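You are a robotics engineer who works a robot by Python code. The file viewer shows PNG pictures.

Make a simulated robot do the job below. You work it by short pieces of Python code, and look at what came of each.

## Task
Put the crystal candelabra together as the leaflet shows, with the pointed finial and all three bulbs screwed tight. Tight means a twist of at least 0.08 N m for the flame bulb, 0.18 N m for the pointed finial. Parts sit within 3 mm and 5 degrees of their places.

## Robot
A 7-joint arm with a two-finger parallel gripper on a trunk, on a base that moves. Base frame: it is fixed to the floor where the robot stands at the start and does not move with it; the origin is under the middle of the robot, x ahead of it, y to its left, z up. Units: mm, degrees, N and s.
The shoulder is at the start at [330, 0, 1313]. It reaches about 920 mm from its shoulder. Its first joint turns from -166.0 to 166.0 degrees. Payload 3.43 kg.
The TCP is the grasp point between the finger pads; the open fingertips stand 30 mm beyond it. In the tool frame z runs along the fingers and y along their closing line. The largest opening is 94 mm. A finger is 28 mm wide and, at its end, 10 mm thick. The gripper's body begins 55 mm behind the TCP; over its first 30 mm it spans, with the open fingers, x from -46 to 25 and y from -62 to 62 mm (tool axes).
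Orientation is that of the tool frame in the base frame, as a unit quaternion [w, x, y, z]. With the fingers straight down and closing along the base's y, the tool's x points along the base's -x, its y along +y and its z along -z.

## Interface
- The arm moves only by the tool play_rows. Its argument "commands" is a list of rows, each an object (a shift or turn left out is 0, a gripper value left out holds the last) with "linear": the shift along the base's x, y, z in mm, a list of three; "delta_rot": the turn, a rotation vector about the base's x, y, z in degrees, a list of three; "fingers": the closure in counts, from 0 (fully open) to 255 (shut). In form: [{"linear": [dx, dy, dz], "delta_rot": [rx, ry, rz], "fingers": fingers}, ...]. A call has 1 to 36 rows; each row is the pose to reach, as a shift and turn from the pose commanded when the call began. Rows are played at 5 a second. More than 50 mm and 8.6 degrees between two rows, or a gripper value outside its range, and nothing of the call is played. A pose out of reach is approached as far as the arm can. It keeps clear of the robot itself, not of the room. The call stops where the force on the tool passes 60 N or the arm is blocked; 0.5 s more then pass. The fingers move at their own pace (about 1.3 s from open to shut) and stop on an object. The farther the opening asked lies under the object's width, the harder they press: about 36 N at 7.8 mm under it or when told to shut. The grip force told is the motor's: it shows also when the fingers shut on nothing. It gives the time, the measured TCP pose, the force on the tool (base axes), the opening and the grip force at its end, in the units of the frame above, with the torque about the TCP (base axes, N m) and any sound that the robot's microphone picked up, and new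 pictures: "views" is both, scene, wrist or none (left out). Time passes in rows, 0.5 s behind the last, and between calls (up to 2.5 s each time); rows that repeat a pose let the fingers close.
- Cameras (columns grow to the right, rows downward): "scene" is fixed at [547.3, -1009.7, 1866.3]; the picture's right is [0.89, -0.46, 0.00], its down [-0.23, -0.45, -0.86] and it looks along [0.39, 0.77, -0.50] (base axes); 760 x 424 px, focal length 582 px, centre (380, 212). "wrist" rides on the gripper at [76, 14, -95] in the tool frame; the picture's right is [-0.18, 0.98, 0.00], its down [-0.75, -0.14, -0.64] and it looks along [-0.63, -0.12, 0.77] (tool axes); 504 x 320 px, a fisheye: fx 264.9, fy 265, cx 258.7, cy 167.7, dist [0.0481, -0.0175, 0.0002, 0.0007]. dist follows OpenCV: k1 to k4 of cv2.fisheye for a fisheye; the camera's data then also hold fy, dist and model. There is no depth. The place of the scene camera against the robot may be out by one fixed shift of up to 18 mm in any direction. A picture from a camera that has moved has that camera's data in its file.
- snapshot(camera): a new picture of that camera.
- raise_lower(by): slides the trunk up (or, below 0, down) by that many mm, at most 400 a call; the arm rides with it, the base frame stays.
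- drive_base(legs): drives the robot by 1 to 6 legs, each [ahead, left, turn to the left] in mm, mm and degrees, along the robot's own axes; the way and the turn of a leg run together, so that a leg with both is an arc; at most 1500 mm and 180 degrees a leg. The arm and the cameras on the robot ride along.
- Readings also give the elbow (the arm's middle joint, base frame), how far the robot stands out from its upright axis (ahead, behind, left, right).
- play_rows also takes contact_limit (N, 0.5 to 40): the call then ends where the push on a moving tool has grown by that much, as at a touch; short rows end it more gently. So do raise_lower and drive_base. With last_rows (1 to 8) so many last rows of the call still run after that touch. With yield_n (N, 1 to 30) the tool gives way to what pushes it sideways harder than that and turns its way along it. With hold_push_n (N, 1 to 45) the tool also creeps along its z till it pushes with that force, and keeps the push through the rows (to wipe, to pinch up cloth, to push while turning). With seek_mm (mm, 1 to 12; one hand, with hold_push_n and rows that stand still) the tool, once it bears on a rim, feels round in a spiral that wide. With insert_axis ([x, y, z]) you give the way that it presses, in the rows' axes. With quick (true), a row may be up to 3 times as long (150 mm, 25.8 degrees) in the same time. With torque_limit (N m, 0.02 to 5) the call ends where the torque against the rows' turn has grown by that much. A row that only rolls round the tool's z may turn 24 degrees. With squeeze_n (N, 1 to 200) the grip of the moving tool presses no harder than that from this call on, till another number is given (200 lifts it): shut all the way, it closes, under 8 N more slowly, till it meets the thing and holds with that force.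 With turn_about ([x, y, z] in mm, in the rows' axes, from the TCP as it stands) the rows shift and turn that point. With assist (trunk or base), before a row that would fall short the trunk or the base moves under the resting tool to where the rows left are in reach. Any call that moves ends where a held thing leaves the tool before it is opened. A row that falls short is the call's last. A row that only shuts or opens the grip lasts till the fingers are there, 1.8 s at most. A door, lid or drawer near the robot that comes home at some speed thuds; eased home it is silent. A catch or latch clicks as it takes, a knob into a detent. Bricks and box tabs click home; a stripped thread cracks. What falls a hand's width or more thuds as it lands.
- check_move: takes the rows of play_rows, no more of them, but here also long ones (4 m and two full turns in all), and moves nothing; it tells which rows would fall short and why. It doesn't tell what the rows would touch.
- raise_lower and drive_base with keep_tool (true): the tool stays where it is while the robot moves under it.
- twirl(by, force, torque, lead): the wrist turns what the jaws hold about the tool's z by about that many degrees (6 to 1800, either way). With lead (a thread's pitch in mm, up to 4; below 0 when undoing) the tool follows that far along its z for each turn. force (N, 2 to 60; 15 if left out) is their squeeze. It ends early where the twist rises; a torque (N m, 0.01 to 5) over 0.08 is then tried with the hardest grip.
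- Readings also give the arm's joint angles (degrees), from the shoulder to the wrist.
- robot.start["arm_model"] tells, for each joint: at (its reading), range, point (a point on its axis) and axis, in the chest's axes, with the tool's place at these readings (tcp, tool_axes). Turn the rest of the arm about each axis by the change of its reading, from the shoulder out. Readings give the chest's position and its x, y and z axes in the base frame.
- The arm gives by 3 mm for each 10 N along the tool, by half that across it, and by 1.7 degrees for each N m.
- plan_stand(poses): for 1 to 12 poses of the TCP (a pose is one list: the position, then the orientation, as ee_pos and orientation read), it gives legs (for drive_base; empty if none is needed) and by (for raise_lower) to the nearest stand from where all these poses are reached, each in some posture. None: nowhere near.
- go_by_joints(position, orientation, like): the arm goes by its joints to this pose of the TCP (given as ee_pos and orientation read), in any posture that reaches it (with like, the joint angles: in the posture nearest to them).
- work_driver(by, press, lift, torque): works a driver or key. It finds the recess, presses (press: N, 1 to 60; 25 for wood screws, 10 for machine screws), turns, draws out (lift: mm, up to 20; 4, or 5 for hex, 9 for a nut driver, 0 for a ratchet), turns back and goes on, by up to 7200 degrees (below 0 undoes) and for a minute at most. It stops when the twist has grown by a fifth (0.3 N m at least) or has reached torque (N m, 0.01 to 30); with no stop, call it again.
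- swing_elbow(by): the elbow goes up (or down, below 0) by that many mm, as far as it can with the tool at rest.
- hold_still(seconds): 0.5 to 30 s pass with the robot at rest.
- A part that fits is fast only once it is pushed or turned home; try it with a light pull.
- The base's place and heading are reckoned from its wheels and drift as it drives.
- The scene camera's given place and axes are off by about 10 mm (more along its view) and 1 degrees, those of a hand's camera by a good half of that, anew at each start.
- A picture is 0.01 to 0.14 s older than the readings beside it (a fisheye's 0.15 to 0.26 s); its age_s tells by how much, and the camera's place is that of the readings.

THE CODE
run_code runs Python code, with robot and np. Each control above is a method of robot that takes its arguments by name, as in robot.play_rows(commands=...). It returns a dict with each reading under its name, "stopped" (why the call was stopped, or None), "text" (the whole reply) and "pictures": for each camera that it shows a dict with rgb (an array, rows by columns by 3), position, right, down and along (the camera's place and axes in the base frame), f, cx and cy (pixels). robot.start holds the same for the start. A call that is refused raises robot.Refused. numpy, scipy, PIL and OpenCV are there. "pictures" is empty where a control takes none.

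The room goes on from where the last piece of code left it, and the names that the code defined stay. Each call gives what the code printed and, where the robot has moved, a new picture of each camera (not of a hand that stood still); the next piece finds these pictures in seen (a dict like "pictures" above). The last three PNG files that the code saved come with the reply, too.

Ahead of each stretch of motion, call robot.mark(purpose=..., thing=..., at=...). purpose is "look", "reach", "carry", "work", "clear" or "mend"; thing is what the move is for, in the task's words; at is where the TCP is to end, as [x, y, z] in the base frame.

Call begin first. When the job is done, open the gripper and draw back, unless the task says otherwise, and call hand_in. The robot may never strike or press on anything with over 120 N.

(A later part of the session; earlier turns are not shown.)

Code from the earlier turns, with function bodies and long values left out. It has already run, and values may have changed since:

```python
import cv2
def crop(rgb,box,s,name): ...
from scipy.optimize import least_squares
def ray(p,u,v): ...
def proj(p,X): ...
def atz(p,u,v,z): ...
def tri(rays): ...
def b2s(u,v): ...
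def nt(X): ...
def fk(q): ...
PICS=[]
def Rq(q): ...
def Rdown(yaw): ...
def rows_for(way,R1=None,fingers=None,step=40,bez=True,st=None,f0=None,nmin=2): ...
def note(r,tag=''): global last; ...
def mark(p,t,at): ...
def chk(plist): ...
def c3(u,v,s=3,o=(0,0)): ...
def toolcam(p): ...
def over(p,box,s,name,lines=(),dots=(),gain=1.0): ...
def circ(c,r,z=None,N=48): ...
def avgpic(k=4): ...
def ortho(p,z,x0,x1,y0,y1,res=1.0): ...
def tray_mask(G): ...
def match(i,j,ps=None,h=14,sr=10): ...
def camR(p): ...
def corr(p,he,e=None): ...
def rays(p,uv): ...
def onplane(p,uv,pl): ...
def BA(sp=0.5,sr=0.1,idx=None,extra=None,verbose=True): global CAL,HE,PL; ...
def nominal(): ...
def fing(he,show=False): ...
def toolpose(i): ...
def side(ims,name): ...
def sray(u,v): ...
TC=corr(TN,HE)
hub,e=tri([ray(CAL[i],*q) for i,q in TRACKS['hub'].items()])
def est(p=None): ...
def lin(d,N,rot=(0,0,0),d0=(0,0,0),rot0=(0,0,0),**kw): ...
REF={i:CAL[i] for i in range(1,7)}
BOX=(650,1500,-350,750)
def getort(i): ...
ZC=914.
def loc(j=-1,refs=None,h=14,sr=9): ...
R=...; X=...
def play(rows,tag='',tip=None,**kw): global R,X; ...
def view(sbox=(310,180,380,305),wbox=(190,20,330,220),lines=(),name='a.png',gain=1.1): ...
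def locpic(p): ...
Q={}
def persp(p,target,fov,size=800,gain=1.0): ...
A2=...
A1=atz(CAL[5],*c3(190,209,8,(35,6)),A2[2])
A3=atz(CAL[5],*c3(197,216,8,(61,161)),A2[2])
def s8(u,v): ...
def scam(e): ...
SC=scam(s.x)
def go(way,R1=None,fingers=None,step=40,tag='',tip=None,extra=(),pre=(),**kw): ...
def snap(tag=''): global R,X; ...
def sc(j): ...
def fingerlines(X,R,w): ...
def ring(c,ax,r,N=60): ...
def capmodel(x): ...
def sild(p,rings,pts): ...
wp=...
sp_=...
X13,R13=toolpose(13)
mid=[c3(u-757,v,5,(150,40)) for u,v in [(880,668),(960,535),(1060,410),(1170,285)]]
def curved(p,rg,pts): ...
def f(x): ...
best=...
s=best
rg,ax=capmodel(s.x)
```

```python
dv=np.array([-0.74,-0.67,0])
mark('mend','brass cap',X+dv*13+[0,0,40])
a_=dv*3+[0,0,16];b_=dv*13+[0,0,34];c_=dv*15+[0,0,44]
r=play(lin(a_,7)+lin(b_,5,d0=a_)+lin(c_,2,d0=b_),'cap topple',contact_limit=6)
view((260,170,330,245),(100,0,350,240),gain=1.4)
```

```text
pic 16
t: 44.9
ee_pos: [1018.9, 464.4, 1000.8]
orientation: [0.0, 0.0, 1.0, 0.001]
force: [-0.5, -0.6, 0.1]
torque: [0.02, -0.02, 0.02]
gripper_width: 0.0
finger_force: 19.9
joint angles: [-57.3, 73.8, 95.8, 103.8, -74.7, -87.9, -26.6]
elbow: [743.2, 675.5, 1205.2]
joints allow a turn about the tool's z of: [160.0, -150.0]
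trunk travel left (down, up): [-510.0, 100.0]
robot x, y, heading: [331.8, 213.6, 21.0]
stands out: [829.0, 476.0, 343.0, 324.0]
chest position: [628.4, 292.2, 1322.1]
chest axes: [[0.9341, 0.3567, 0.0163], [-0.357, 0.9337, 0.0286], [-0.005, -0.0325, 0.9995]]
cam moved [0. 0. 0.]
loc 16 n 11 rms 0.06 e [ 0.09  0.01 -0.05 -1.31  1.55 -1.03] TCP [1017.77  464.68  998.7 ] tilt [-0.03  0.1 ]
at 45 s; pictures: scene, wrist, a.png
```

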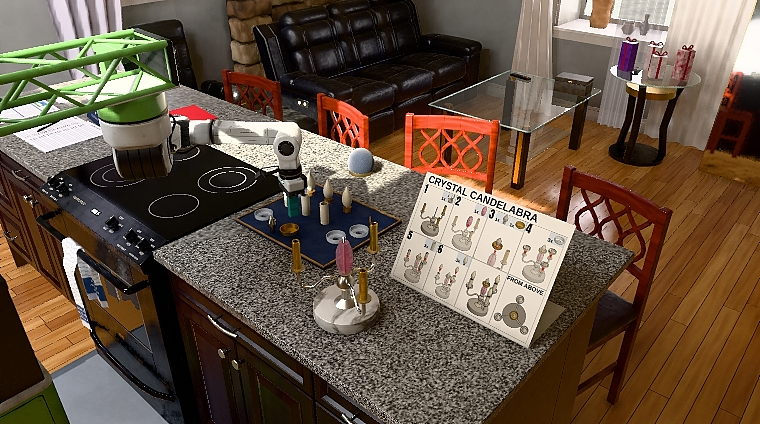

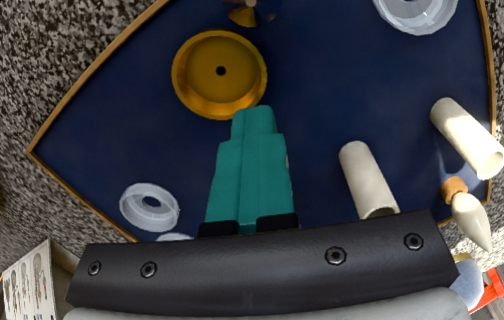

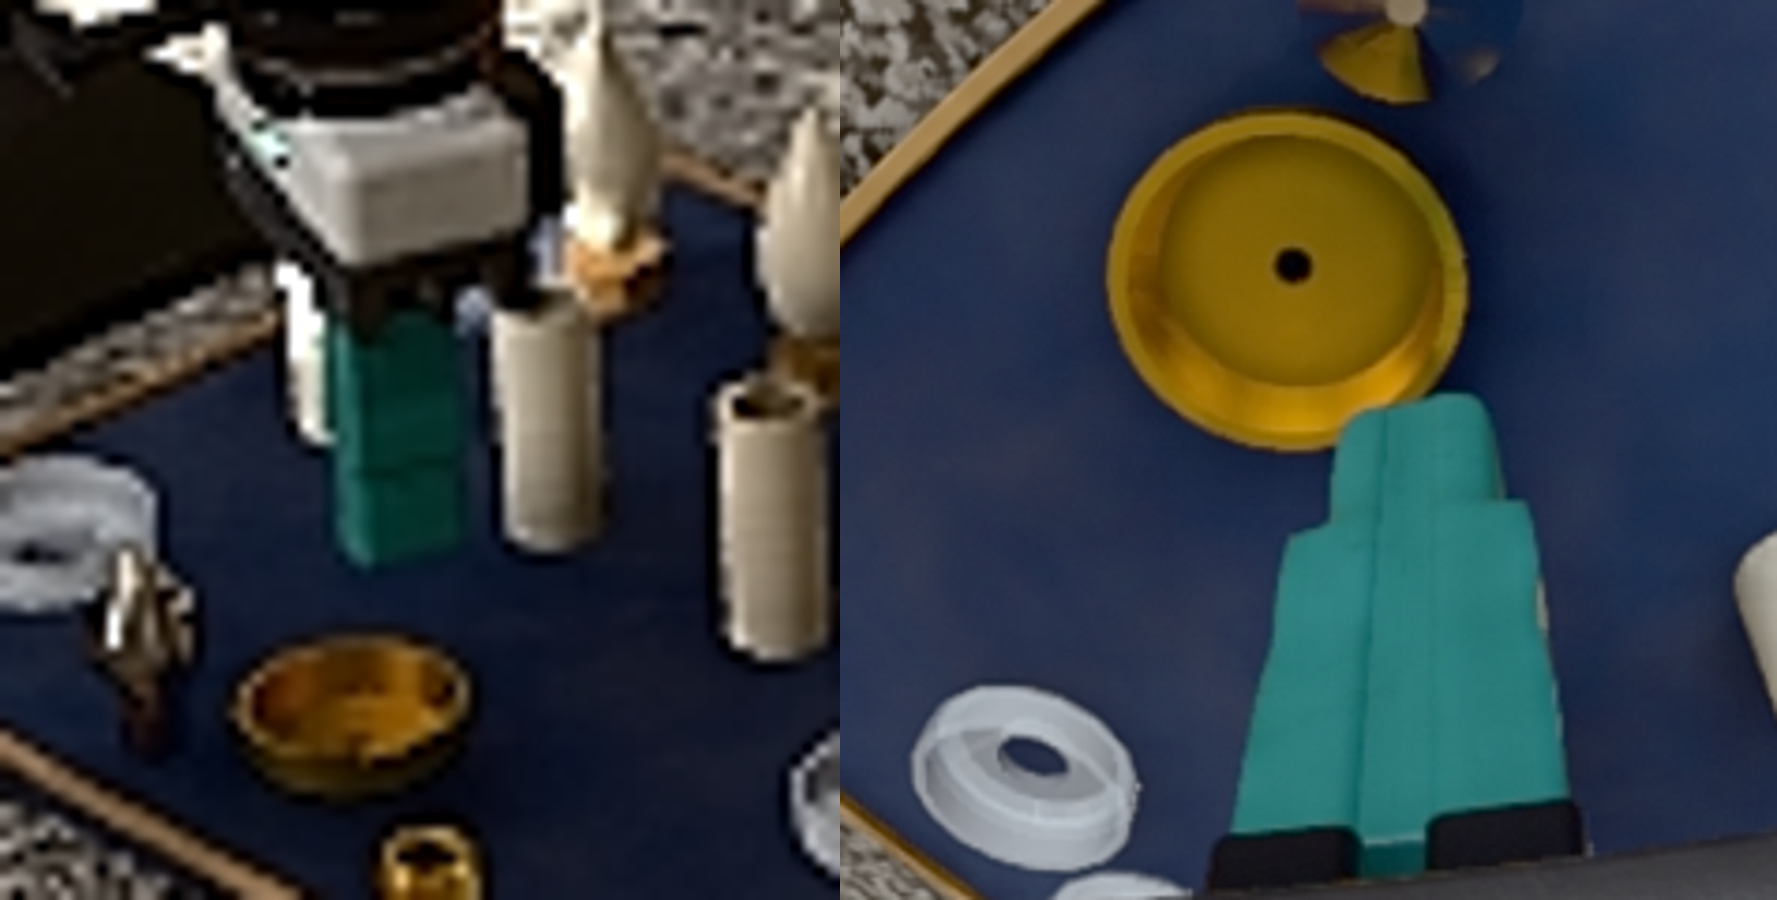

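```python
snap('cap flat')
j=len(PICS)-1
print(np.abs(PICS[j]['rgb']-PICS[16]['rgb']).mean())
c,e=tri([ray(CAL[16],*c3(1288-840,281,3.75,(100,0))),ray(SC,*c3(352,697,12,(260,170)))]);print(c,e)
h_,e=tri([ray(CAL[16],*c3(1293-840,265,3.75,(100,0))),ray(SC,*c3(358,741,12,(260,170)))]);print(h_,e)
print([atz(CAL[16],*c3(u-840,v,3.75,(100,0)),939) for u,v in [(1106,275),(1469,285),(1290,110),(1290,451)]])
Q['cap']=c.copy()
tg=np.array([c[0],c[1],957])
mark('mend','brass cap',tg)
r=go([tg+[0,0,42],tg+[0,0,25],tg],Rdown(-35),fingers=40,step=9,tag='cap around',contact_limit=6)
view((260,170,330,245),(150,40,370,220),[circ(c,30,939)],gain=1.3)
```

```text
cam moved [0. 0. 0.]
pic 17
loc 17 n 11 rms 0.06 e [ 0.09  0.01 -0.06 -1.31  1.55 -1.03] TCP [1017.77  464.68  998.7 ] tilt [-0.03  0.1 ]
1.8049727182539683
[993.86 446.06 938.99] [0.9312415999696472, 0.9312415999695017]
[994.65 445.08 926.51] [0.3929158764249562, 0.3929158764248473]
[array([984.78, 416.8 , 939.  ]), array([999.24, 474.81, 939.  ]), array([965.71, 453.28, 939.  ]), array([1023.95,  438.38,  939.  ])]
pic 18
t: 48.0
ee_pos: [992.4, 446.6, 957.4]
orientation: [0.0, 0.302, 0.953, 0.002]
force: [0.1, 0.3, 0.1]
torque: [-0.04, 0.02, -0.02]
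gripper_width: 79.3
finger_force: 0.1
joint angles: [-58.3, 74.0, 103.9, 107.4, -71.7, -81.4, 3.9]
elbow: [736.0, 676.7, 1205.5]
joints allow a turn about the tool's z of: [120.0, -180.0]
trunk travel left (down, up): [-510.0, 100.0]
robot x, y, heading: [331.8, 213.6, 21.0]
stands out: [803.0, 476.0, 343.0, 324.0]
chest position: [628.3, 292.9, 1322.9]
chest axes: [[0.9341, 0.3567, 0.0163], [-0.357, 0.9337, 0.0285], [-0.005, -0.0325, 0.9995]]
cam moved [0. 0. 0.]
loc 18 n 34 rms 0.05 e [ 0.04  0.    1.06 -0.75 -1.78  1.27] TCP [992.25 444.95 958.37] tilt [0.17 0.38]
target err [-1.61 -1.12  1.37]
at 48 s; pictures: scene, wrist, a.png
```

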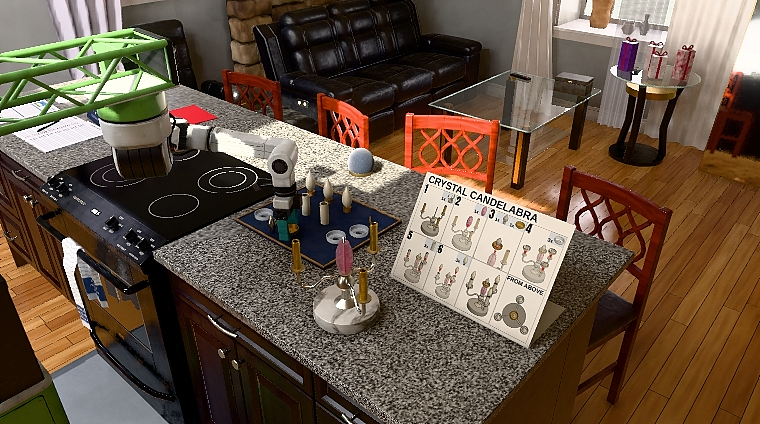

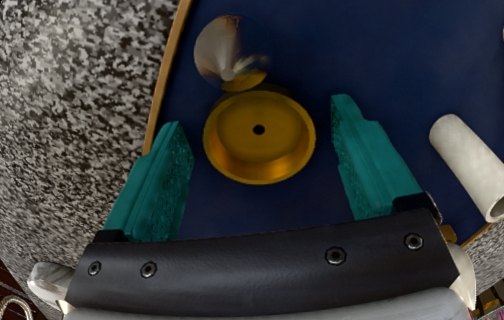

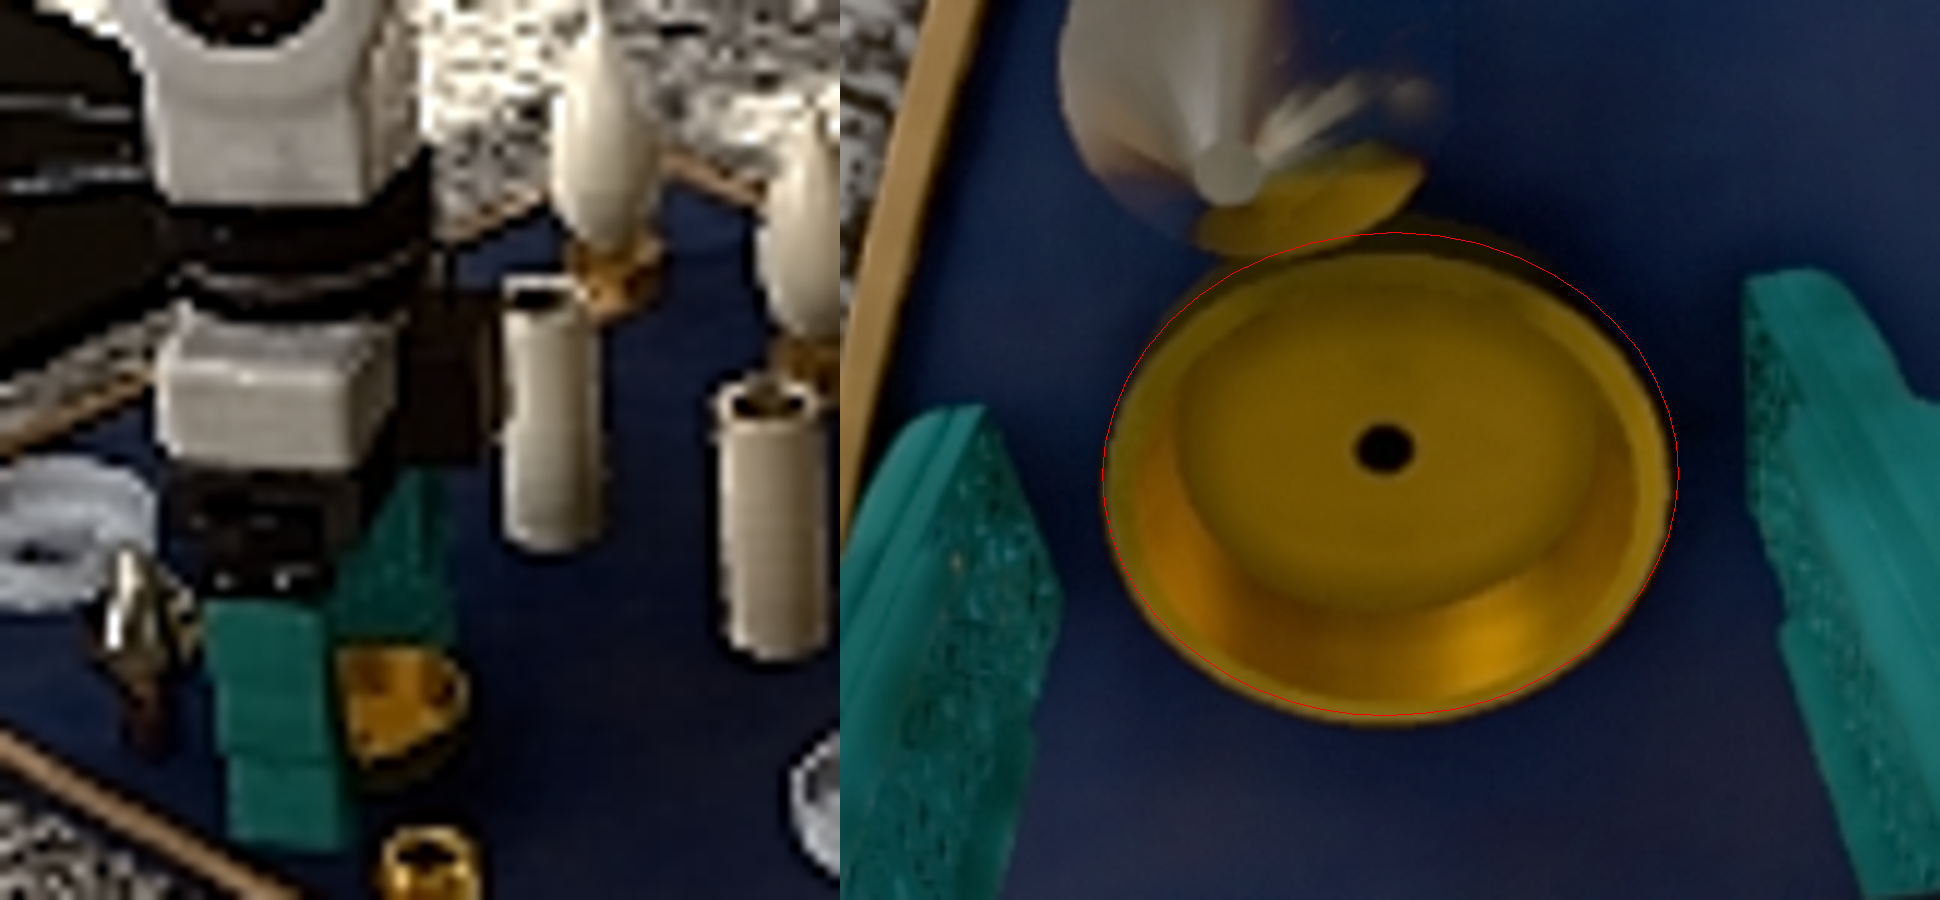

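```python
def fitcirc(p,pts,z):
    Pn=np.array([atz(p,*q,z)[:2] for q in pts]);A=np.c_[2*Pn,np.ones(len(Pn))]
    s=np.linalg.lstsq(A,(Pn**2).sum(1),rcond=None)[0];r=np.sqrt(s[2]+s[0]**2+s[1]**2)
    return np.array([s[0],s[1],z]),round(r,2),round((np.linalg.norm(Pn-s[:2],axis=1)-r).std(),2)
rp=[c3(u-840,v,5,(150,40)) for u,v in [(1101,490),(1672,485),(1380,728),(1385,252),(1180,657),(1595,650),(1590,322),(1185,322)]]
for z in (16,18,20,22): print(fitcirc(TC,rp,z))
h_,e=tri([ray(CAL[16],*c3(1293-840,265,3.75,(100,0))),ray(CAL[18],*c3(1385-840,448,5,(150,40)))]);print(h_,e,R.inv().apply(h_-X))
for z in (29,31,33):print(atz(TC,*c3(1385-840,448,5,(150,40)),z))
ft,e=tri([ray(CAL[16],*c3(1406-840,10,3.75,(100,0))),ray(CAL[18],*c3(1228-840,175,5,(150,40))),ray(CAL[1],*c3(140,285,8,(170,60)))]);print('finial tip',ft,e)
```

```text
(array([-0.27,  1.21, 16.  ]), np.float64(29.17), np.float64(0.11))
(array([-1.63,  0.97, 18.  ]), np.float64(29.7), np.float64(0.11))
(array([-2.99,  0.72, 20.  ]), np.float64(30.23), np.float64(0.11))
(array([-4.36,  0.48, 22.  ]), np.float64(30.75), np.float64(0.12))
[994.17 445.11 926.55] [0.06700394056997265, 0.06700394056962439] [-1.54  0.99 31.82]
[ 0.21  1.24 29.  ]
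[-1.    1.02 31.  ]
[-2.22  0.8  33.  ]
finial tip [950.95 474.7  980.34] [0.28476982693844294, 0.2759522219793646, 0.10081612266783785]
at 48 s; pictures: none, as the robot has not moved
```

```python
d=R.apply([-1.6,1.0,4.5])
rows=lin(d,2,fingers=75);rows+=[dict(rows[-1],fingers=101)]
r=play(rows,'cap grip2',squeeze_n=7.5)
view((260,170,330,245),(150,40,370,220),gain=1.3)
```

```text
pic 19
t: 50.3
ee_pos: [996.7, 444.2, 953.9]
orientation: [-0.002, 0.301, 0.954, 0.004]
force: [0.0, -0.1, 0.9]
torque: [-0.06, -0.02, 0.01]
gripper_width: 57.4
finger_force: 13.8
joint angles: [-57.6, 73.6, 104.0, 106.4, -71.4, -81.4, 3.9]
elbow: [741.0, 673.9, 1201.5]
joints allow a turn about the tool's z of: [120.0, -190.0]
trunk travel left (down, up): [-510.0, 100.0]
robot x, y, heading: [331.8, 213.6, 21.0]
stands out: [807.0, 476.0, 343.0, 324.0]
chest position: [628.2, 292.9, 1322.9]
chest axes: [[0.9341, 0.3567, 0.0164], [-0.3571, 0.9336, 0.0285], [-0.0051, -0.0325, 0.9995]]
cam moved [0. 0. 0.]
loc 19 n 32 rms 0.04 e [ 0.19 -0.1   0.02 -0.39  0.13 -1.31] TCP [995.53 445.38 952.18] tilt [-0.04  0.59]
at 50 s; pictures: scene, wrist, a.png
```

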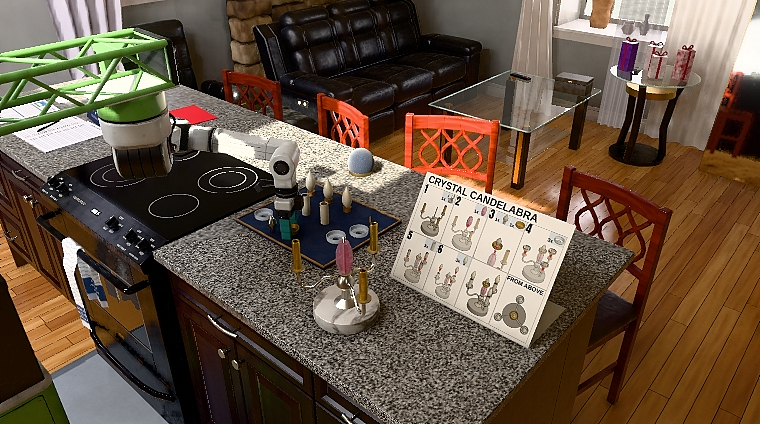

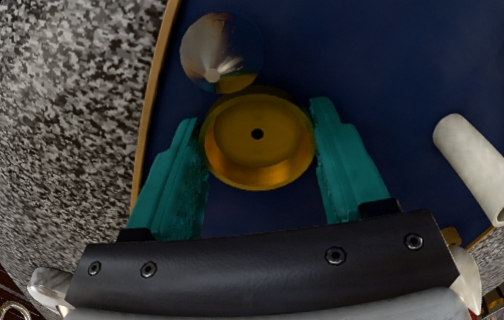

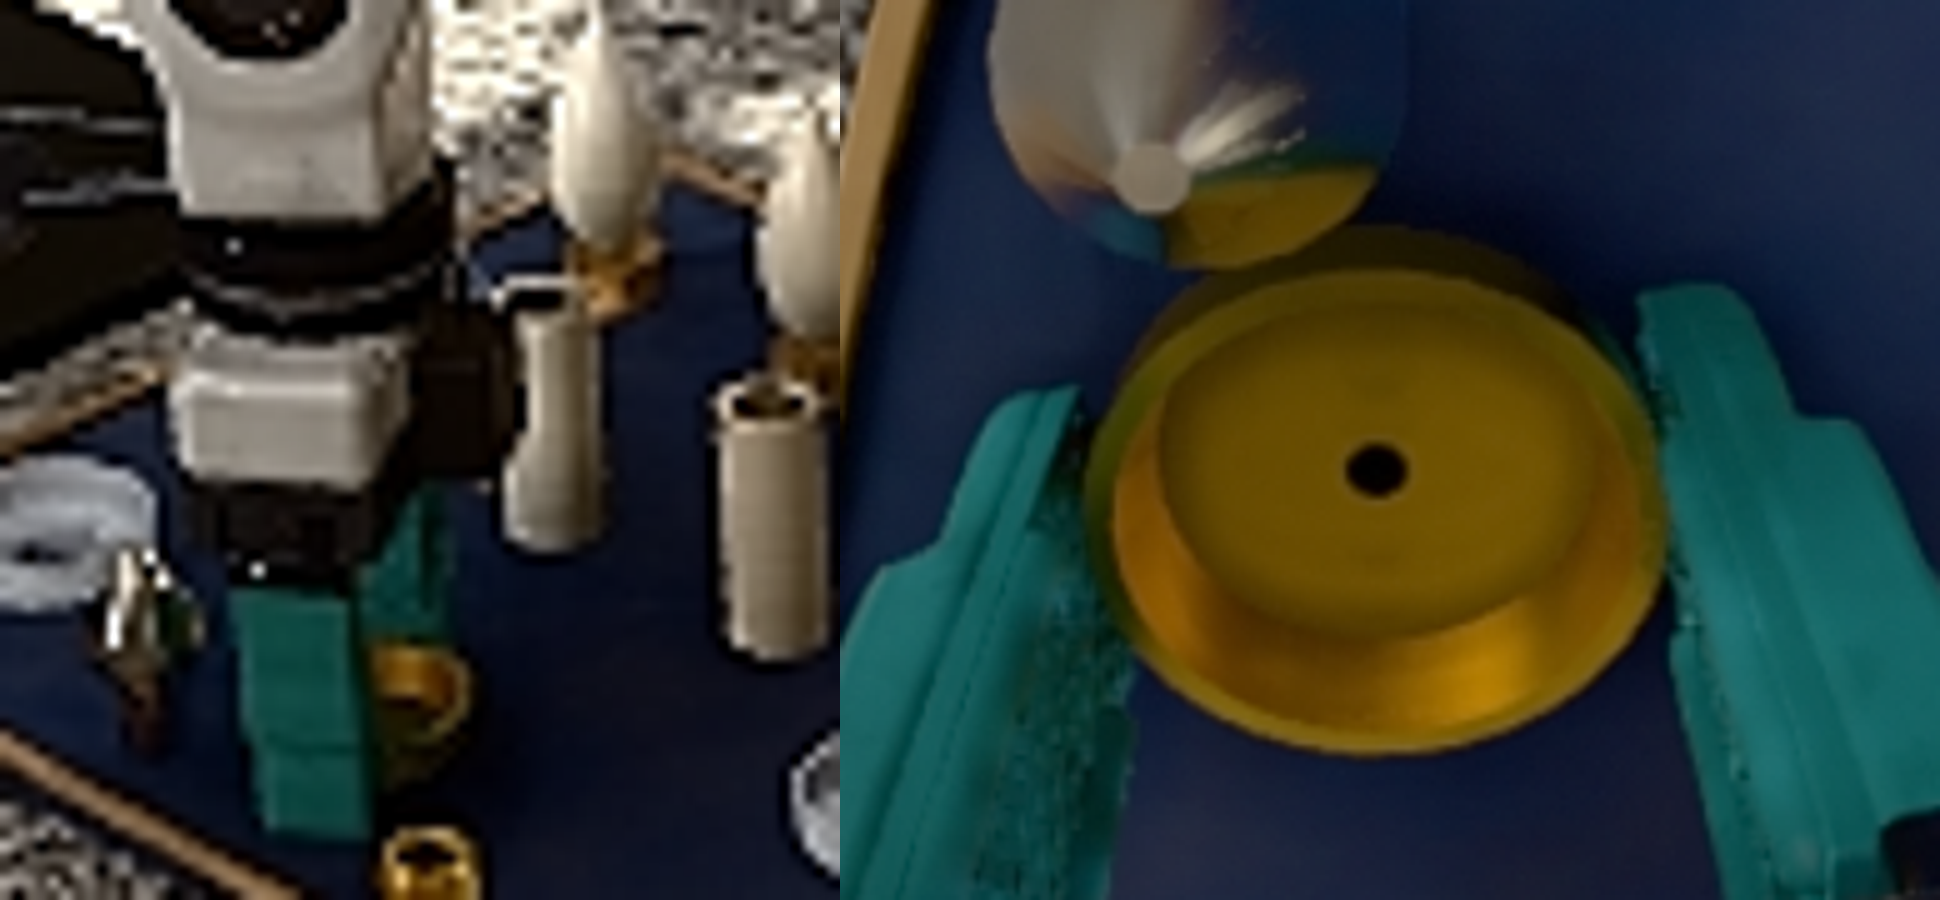

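```python
rp=[c3(u-840,v,5,(150,40)) for u,v in [(1085,515),(1669,510),(1378,757),(1378,268),(1170,685),(1590,680),(1585,340),(1170,342)]]
for z in (12,13,14): print(fitcirc(TC,rp,z),atz(TC,*c3(1377-840,470,5,(150,40)),z+12.7))
mark('carry','brass cap',(997.5,33.5,1158))
r=play(lin((0,0,8),2)+lin((1,-2,45),3,d0=(0,0,8)),'cap lift')
view((260,160,330,245),(150,40,370,220),gain=1.3)
```

```text
(array([-0.38,  0.31, 12.  ]), np.float64(29.39), np.float64(0.21)) [ 0.26  0.37 24.7 ]
(array([-1.09,  0.17, 13.  ]), np.float64(29.66), np.float64(0.21)) [-0.37  0.25 25.7 ]
(array([-1.8 ,  0.04, 14.  ]), np.float64(29.94), np.float64(0.22)) [-1.    0.13 26.7 ]
pic 20
t: 51.7
ee_pos: [996.0, 441.2, 999.5]
orientation: [-0.001, 0.301, 0.954, 0.003]
force: [0.1, -0.5, -1.3]
torque: [0.03, 0.05, -0.02]
gripper_width: 57.8
finger_force: 3.8
joint angles: [-57.7, 77.2, 100.0, 109.6, -76.0, -84.6, 2.4]
elbow: [743.8, 680.7, 1224.4]
joints allow a turn about the tool's z of: [100.0, -180.0]
trunk travel left (down, up): [-510.0, 100.0]
robot x, y, heading: [331.8, 213.6, 21.0]
stands out: [806.0, 476.0, 343.0, 324.0]
chest position: [628.6, 292.0, 1322.7]
chest axes: [[0.9341, 0.3567, 0.0163], [-0.3571, 0.9336, 0.0285], [-0.0051, -0.0325, 0.9995]]
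cam moved [0. 0. 0.]
loc 20 n 70 rms 0.06 e [ 0.02 -0.17  0.02 -0.03 -0.28 -3.89] TCP [995.22 442.24 995.66] tilt [0.04 0.38]
at 52 s; pictures: scene, wrist, a.png
```

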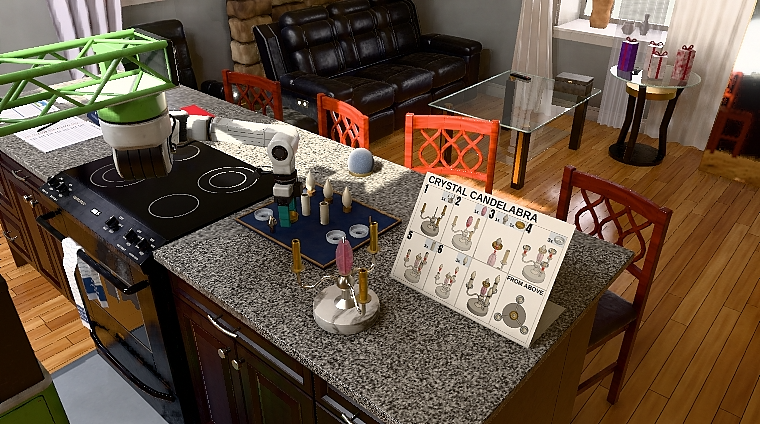

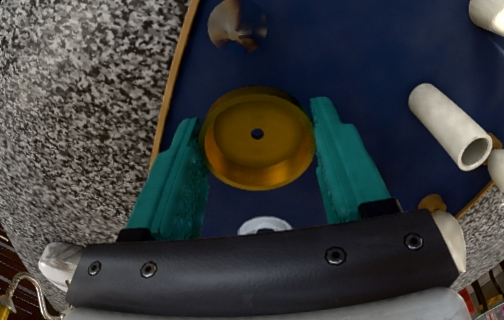

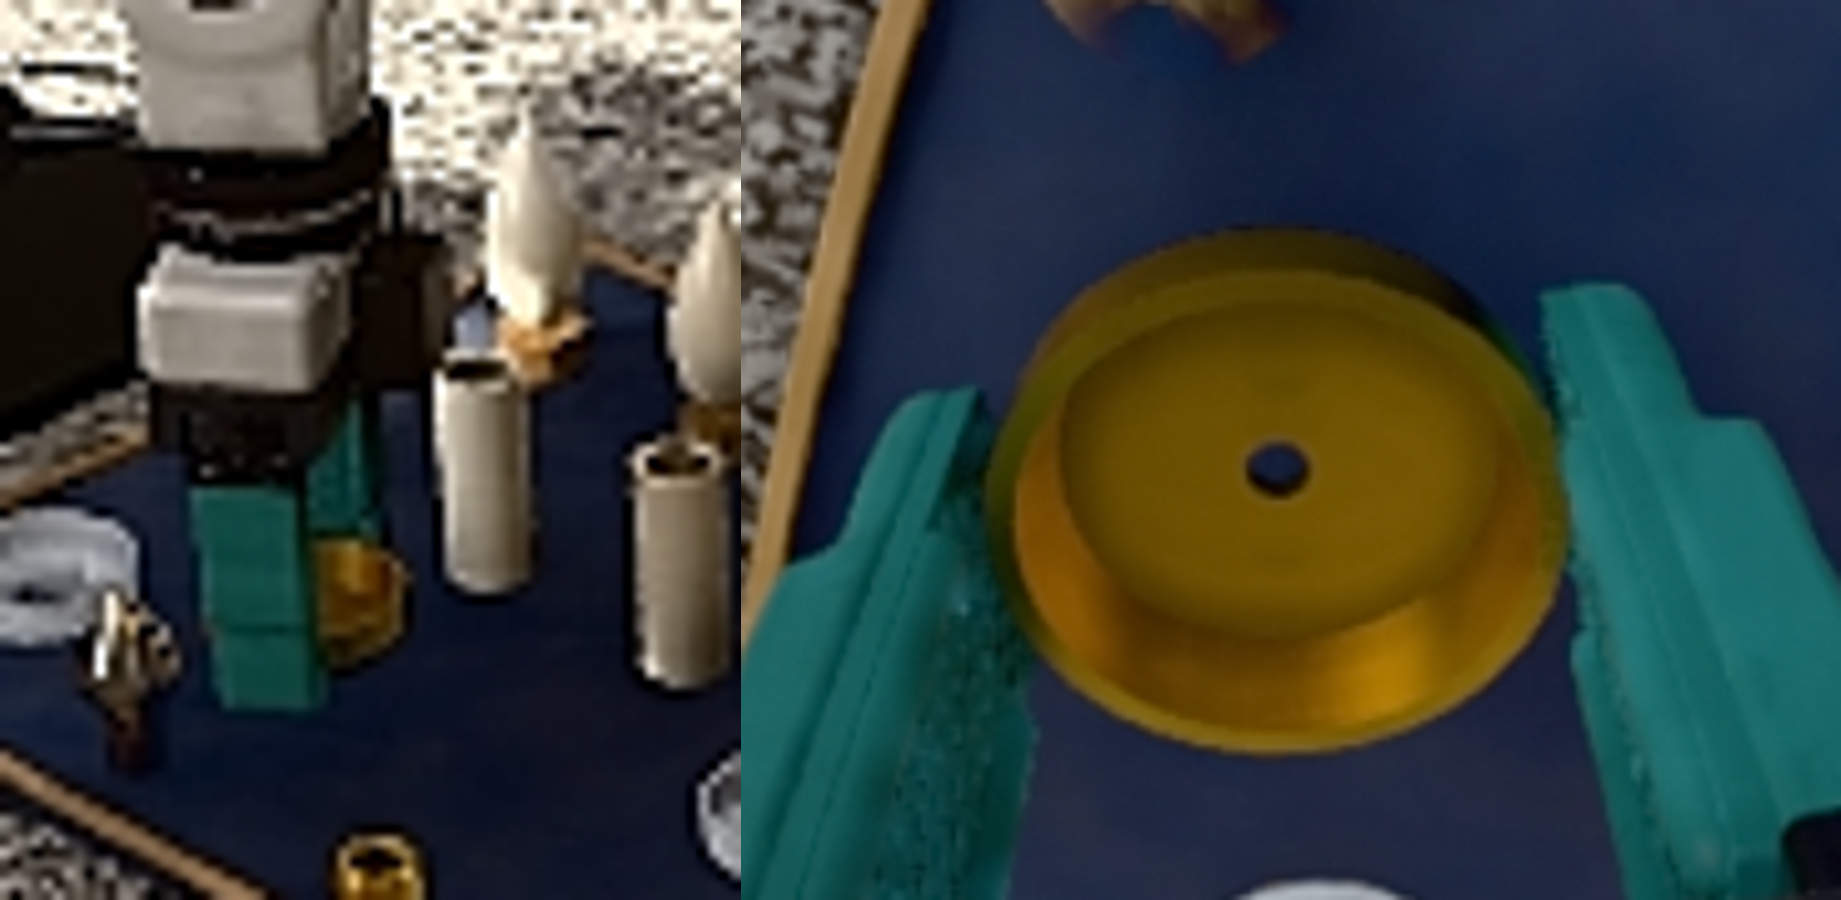

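```python
ROD=np.array([997.4,33.5,1141.])
TIP=np.array([-0.8,0.15,32.5])
R1=Rdown(-80);tg=ROD+[0,0,11]-R1.apply(TIP)
r=go([(1000,420,1110),(1010,250,1215),tg+[0,0,35],tg],R1,fingers=112,step=32,tag='cap above',tip=TIP)
view((310,190,380,290),(170,30,350,210),[circ(ROD,3),circ(hub,16)],gain=1.2)
o,d=ray(CAL[len(PICS)-1],445,140)
persp(CAL[len(PICS)-1],o+d*100,50,1000).save('b.png')
```

```text
pic 21
t: 57.1
ee_pos: [999.4, 37.4, 1187.5]
orientation: [0.0, 0.642, 0.766, -0.002]
force: [-0.5, 0.5, -0.2]
torque: [-0.04, -0.04, 0.02]
gripper_width: 57.8
finger_force: 7.4
joint angles: [3.6, 93.8, 81.8, 100.6, -95.8, -95.3, -4.1]
elbow: [997.6, 411.1, 1342.9]
joints allow a turn about the tool's z of: [170.0, -170.0]
trunk travel left (down, up): [-510.0, 100.0]
robot x, y, heading: [331.8, 213.6, 21.0]
stands out: [739.0, 476.0, 343.0, 465.0]
chest position: [629.2, 292.3, 1322.7]
chest axes: [[0.9341, 0.3567, 0.0163], [-0.357, 0.9337, 0.0286], [-0.005, -0.0325, 0.9995]]
cam moved [0. 0. 0.]
loc 21 n 148 rms 0.76 e [-0.08  0.05 -0.1  -2.   -4.72 -0.92] TCP [ 996.97   32.16 1186.98] tilt [-0.15 -0.3 ]
tip [ 997.18   31.23 1154.49]
target err [-0.14 -2.1   2.48]
at 57 s; pictures: scene, wrist, a.png, b.png
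```

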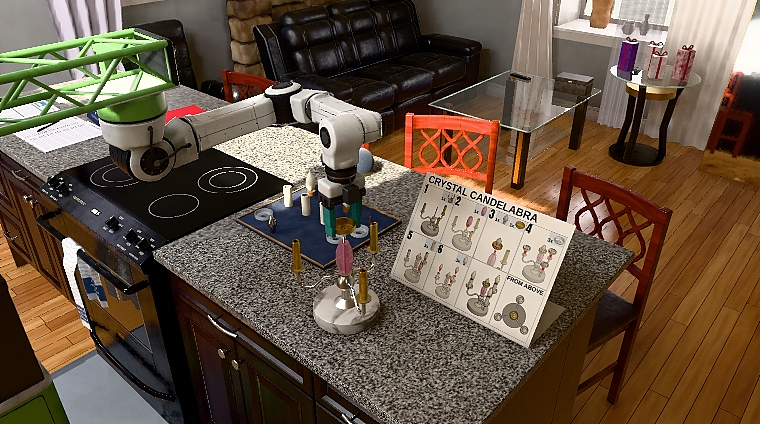

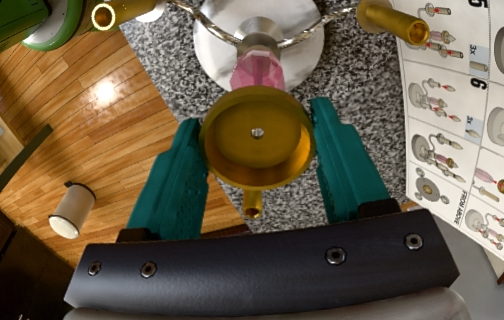

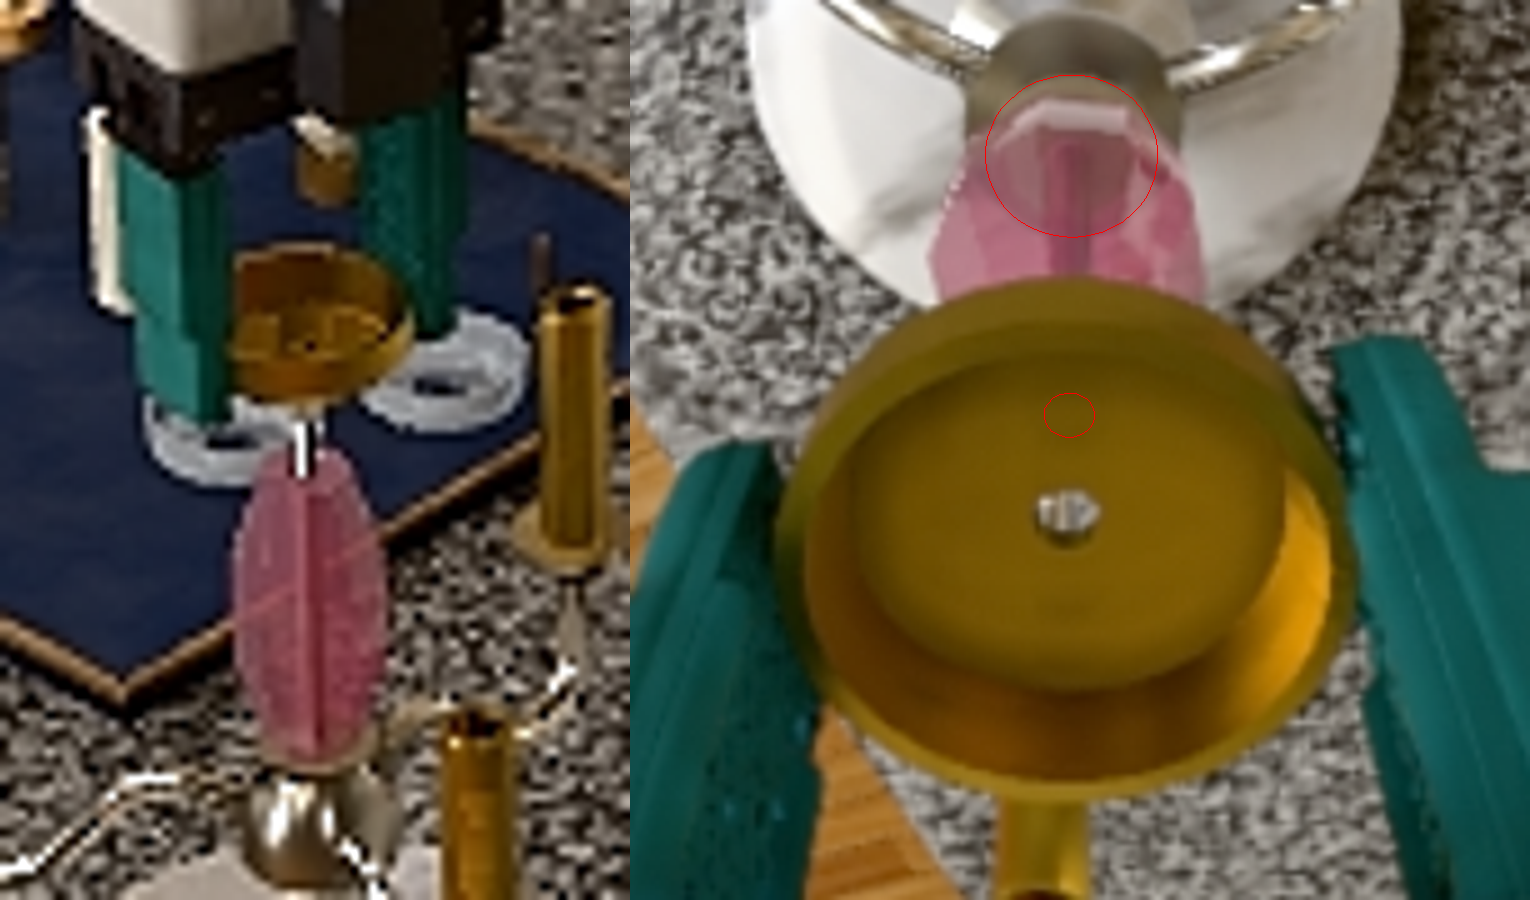

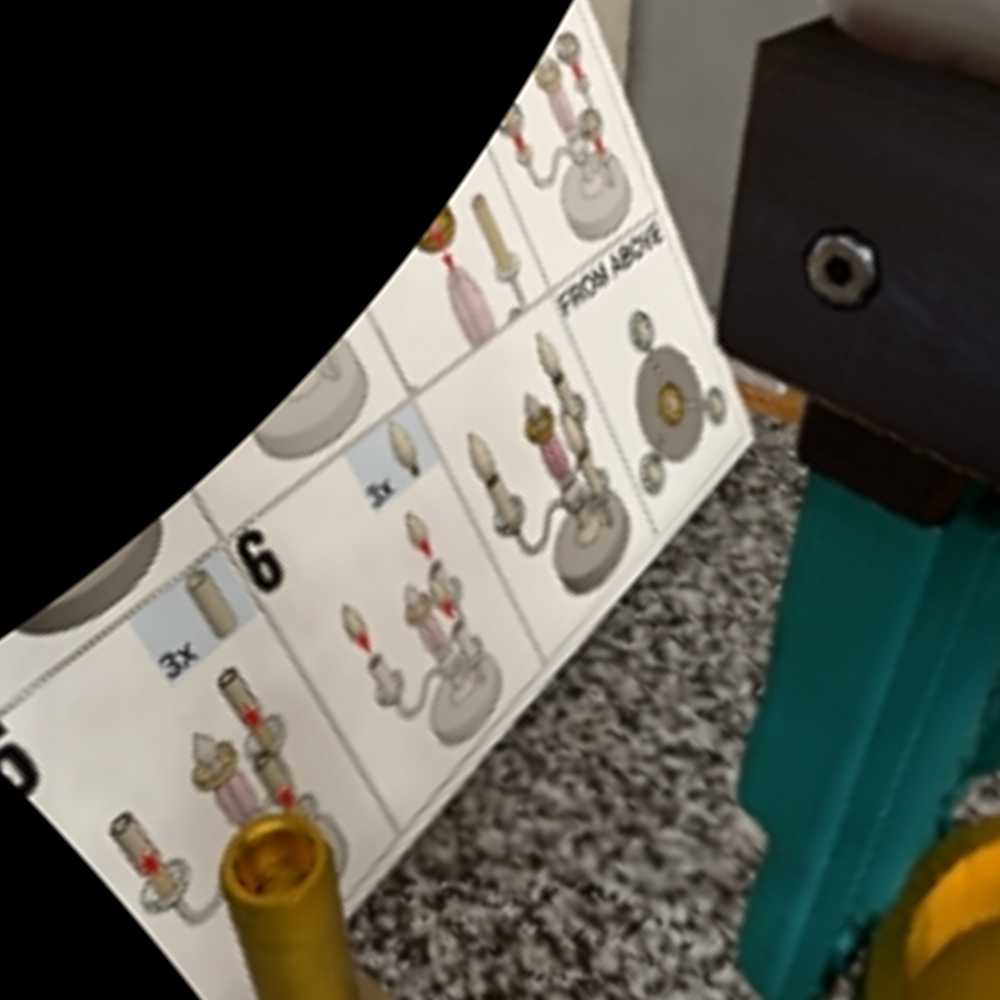

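```python
def loc(j=-1,refs=None,h=12,sr=12,quiet=False):
    j=j%len(PICS);e=np.zeros(6);rms=0;nn=0;sd=np.zeros(6)
    for it in range(2):
        p=corr(PICS[j],HE,e)
        B,mb,G=ortho(p,ZC,*BOX);B=cv2.GaussianBlur(B.mean(2),(0,0),0.8);XY=[];UV=[]
        for i in refs or REF:
            A,ma=getort(i)
            ok=cv2.erode((ma&mb).astype(np.uint8),np.ones((2*h+3,2*h+3)),borderValue=0)>0
            st=20 if it==0 else 12
            for y in range(h+sr,A.shape[0]-h-sr,st):
                for x in range(h+sr,A.shape[1]-h-sr,st):
                    if not ok[y,x]: continue
                    T=A[y-h:y+h+1,x-h:x+h+1]
                    if T.std()<6: continue
                    Rr=cv2.matchTemplate(B[y-h-sr:y+h+sr+1,x-h-sr:x+h+sr+1],T,cv2.TM_CCOEFF_NORMED)
                    _,mx,_,(u,v)=cv2.minMaxLoc(Rr)
                    if mx<0.72 or min(u,v)<3 or max(u,v)>2*sr-3: continue
                    R2=Rr.copy();R2[v-3:v+4,u-3:u+4]=-1
                    if R2.max()>mx-0.25: continue
                    du=0.5*(Rr[v,u-1]-Rr[v,u+1])/(Rr[v,u-1]-2*mx+Rr[v,u+1]);dv=0.5*(Rr[v-1,u]-Rr[v+1,u])/(Rr[v-1,u]-2*mx+Rr[v+1,u])
                    XY.append(onplane(REF[i],[proj(REF[i],G[y,x])],PL)[0]);UV.append(proj(p,G[y,x]+[u+du-sr,v+dv-sr,0]))
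        XY=np.array(XY);UV=np.array(UV)
        if len(XY)<5: continue
        for k in range(2):
            f=lambda e:np.r_[((onplane(corr(PICS[j],HE,e),UV,PL)-XY)[:,:2]/0.3).ravel(),e[:3]/0.12,e[3:]/2]
            s=least_squares(f,e,loss='soft_l1');e=s.x
            rr=np.linalg.norm(s.fun[:-6].reshape(-1,2),axis=1)*0.3;rms=np.sqrt((rr**2).mean());nn=len(XY)
            if (rr<0.6).sum()>=5: XY=XY[rr<0.6];UV=UV[rr<0.6]
    CAL[j]=corr(PICS[j],HE,e);X,R=toolpose(j)
    if not quiet: print('loc',j,'n',nn,'rms %.2f'%rms,'e',e,'TCP',X,'tilt',np.degrees(R.apply([0,0,1])[:2]))
    return X,R
X,R=loc();print(X+R.apply(TIP))
def spots(j,pts,name='a.png',r=8.7,hw=25,s=8):
    ims=[]
    for g in pts:
        u,v=proj(CAL[j],g).round().astype(int);print('spot',u-hw,v-hw)
        ims.append(over(CAL[j],(u-hw,v-hw,u+hw,v+hw),s,None,[circ(g,r)]))
    side(ims,name)
spots(21,[A1,A2,A3])
```

```text
loc 21 n 312 rms 0.17 e [-0.1   0.08 -0.11 -1.73 -4.56 -1.01] TCP [ 997.17   32.28 1186.93] tilt [-0.18 -0.32]
[ 997.35   31.34 1154.43]
spot 77 -8
spot 393 8
spot 226 187
at 57 s; pictures: a.png
```

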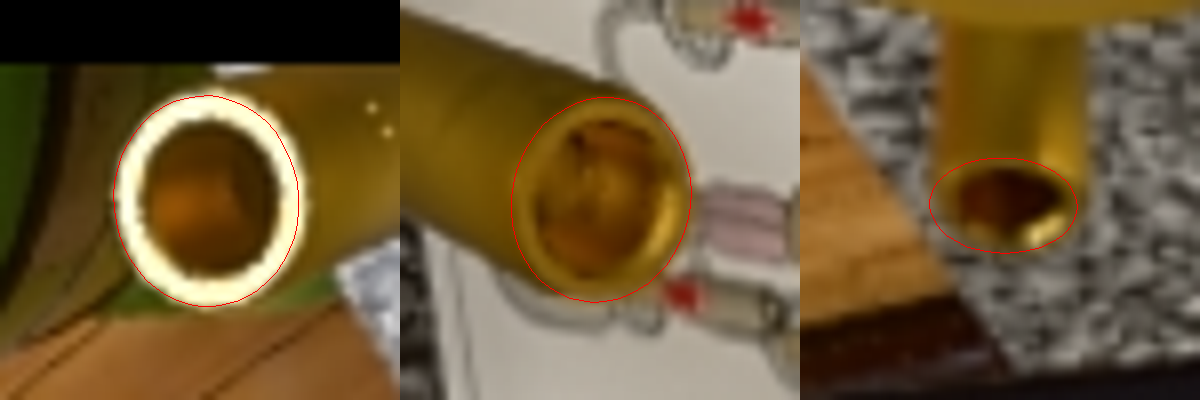

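```python
def approach(T,tip,above=3,tag='',cl=3):
    d=np.array(T)+[0,0,above]-(X+R.apply(tip))
    r=play(lin(d,max(2,int(np.ceil(np.linalg.norm(d)/4)))),tag,tip=tip,contact_limit=cl)
    err=np.array(T)-(X+R.apply(tip));print('ERR',err);return r,err
r,err=approach(ROD,TIP,3,'cap near')
if np.linalg.norm(err[:2])<1.5 and not r['stopped']:
    d1=np.r_[err[:2],-1.5];d2=np.r_[err[:2],err[2]-18]
    r=play(lin(d1,1)+lin(d2,7,d0=d1),'cap on',tip=TIP,contact_limit=3.5)
view((310,190,380,290),(170,30,350,210),[circ(ROD,3)],gain=1.2)
```

```text
pic 22
t: 58.2
ee_pos: [997.6, 38.7, 1177.5]
orientation: [0.0, 0.642, 0.766, -0.002]
force: [-0.1, -0.7, -1.5]
torque: [0.01, -0.02, -0.03]
gripper_width: 57.8
finger_force: 6.5
joint angles: [3.5, 92.8, 82.6, 101.2, -94.8, -94.7, -4.3]
elbow: [1000.2, 410.2, 1340.0]
joints allow a turn about the tool's z of: [170.0, -170.0]
trunk travel left (down, up): [-510.0, 100.0]
robot x, y, heading: [331.8, 213.6, 21.0]
stands out: [739.0, 476.0, 343.0, 463.0]
chest position: [629.2, 292.2, 1322.7]
chest axes: [[0.9341, 0.3567, 0.0163], [-0.357, 0.9337, 0.0287], [-0.005, -0.0326, 0.9995]]
cam moved [0. 0. 0.]
loc 22 n 290 rms 0.17 e [-0.12  0.06 -0.02 -1.18 -1.47 -1.01] TCP [ 996.66   35.21 1176.39] tilt [-0.17 -0.3 ]
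tip [ 996.85   34.28 1143.89]
ERR [ 0.55 -0.78 -2.89]
pic 23
t: 60.3
ee_pos: [1001.1, 37.3, 1155.6]
orientation: [0.0, 0.642, 0.766, -0.002]
force: [0.1, 0.6, -1.5]
torque: [-0.01, -0.01, 0.02]
gripper_width: 57.8
finger_force: 6.9
joint angles: [3.6, 91.0, 84.2, 101.4, -92.7, -93.5, -4.3]
elbow: [999.1, 409.1, 1323.1]
joints allow a turn about the tool's z of: [170.0, -170.0]
trunk travel left (down, up): [-510.0, 100.0]
robot x, y, heading: [331.8, 213.6, 21.0]
stands out: [739.0, 476.0, 343.0, 464.0]
chest position: [629.2, 292.3, 1322.7]
chest axes: [[0.9341, 0.3567, 0.0163], [-0.357, 0.9337, 0.0287], [-0.005, -0.0326, 0.9995]]
cam moved [0. 0. 0.]
loc 23 n 283 rms 0.18 e [-0.12  0.03  0.02 -1.21 -2.36 -0.98] TCP [ 997.82   33.88 1154.68] tilt [-0.18 -0.26]
tip [ 998.     32.96 1122.18]
at 60 s; pictures: scene, wrist, a.png
```

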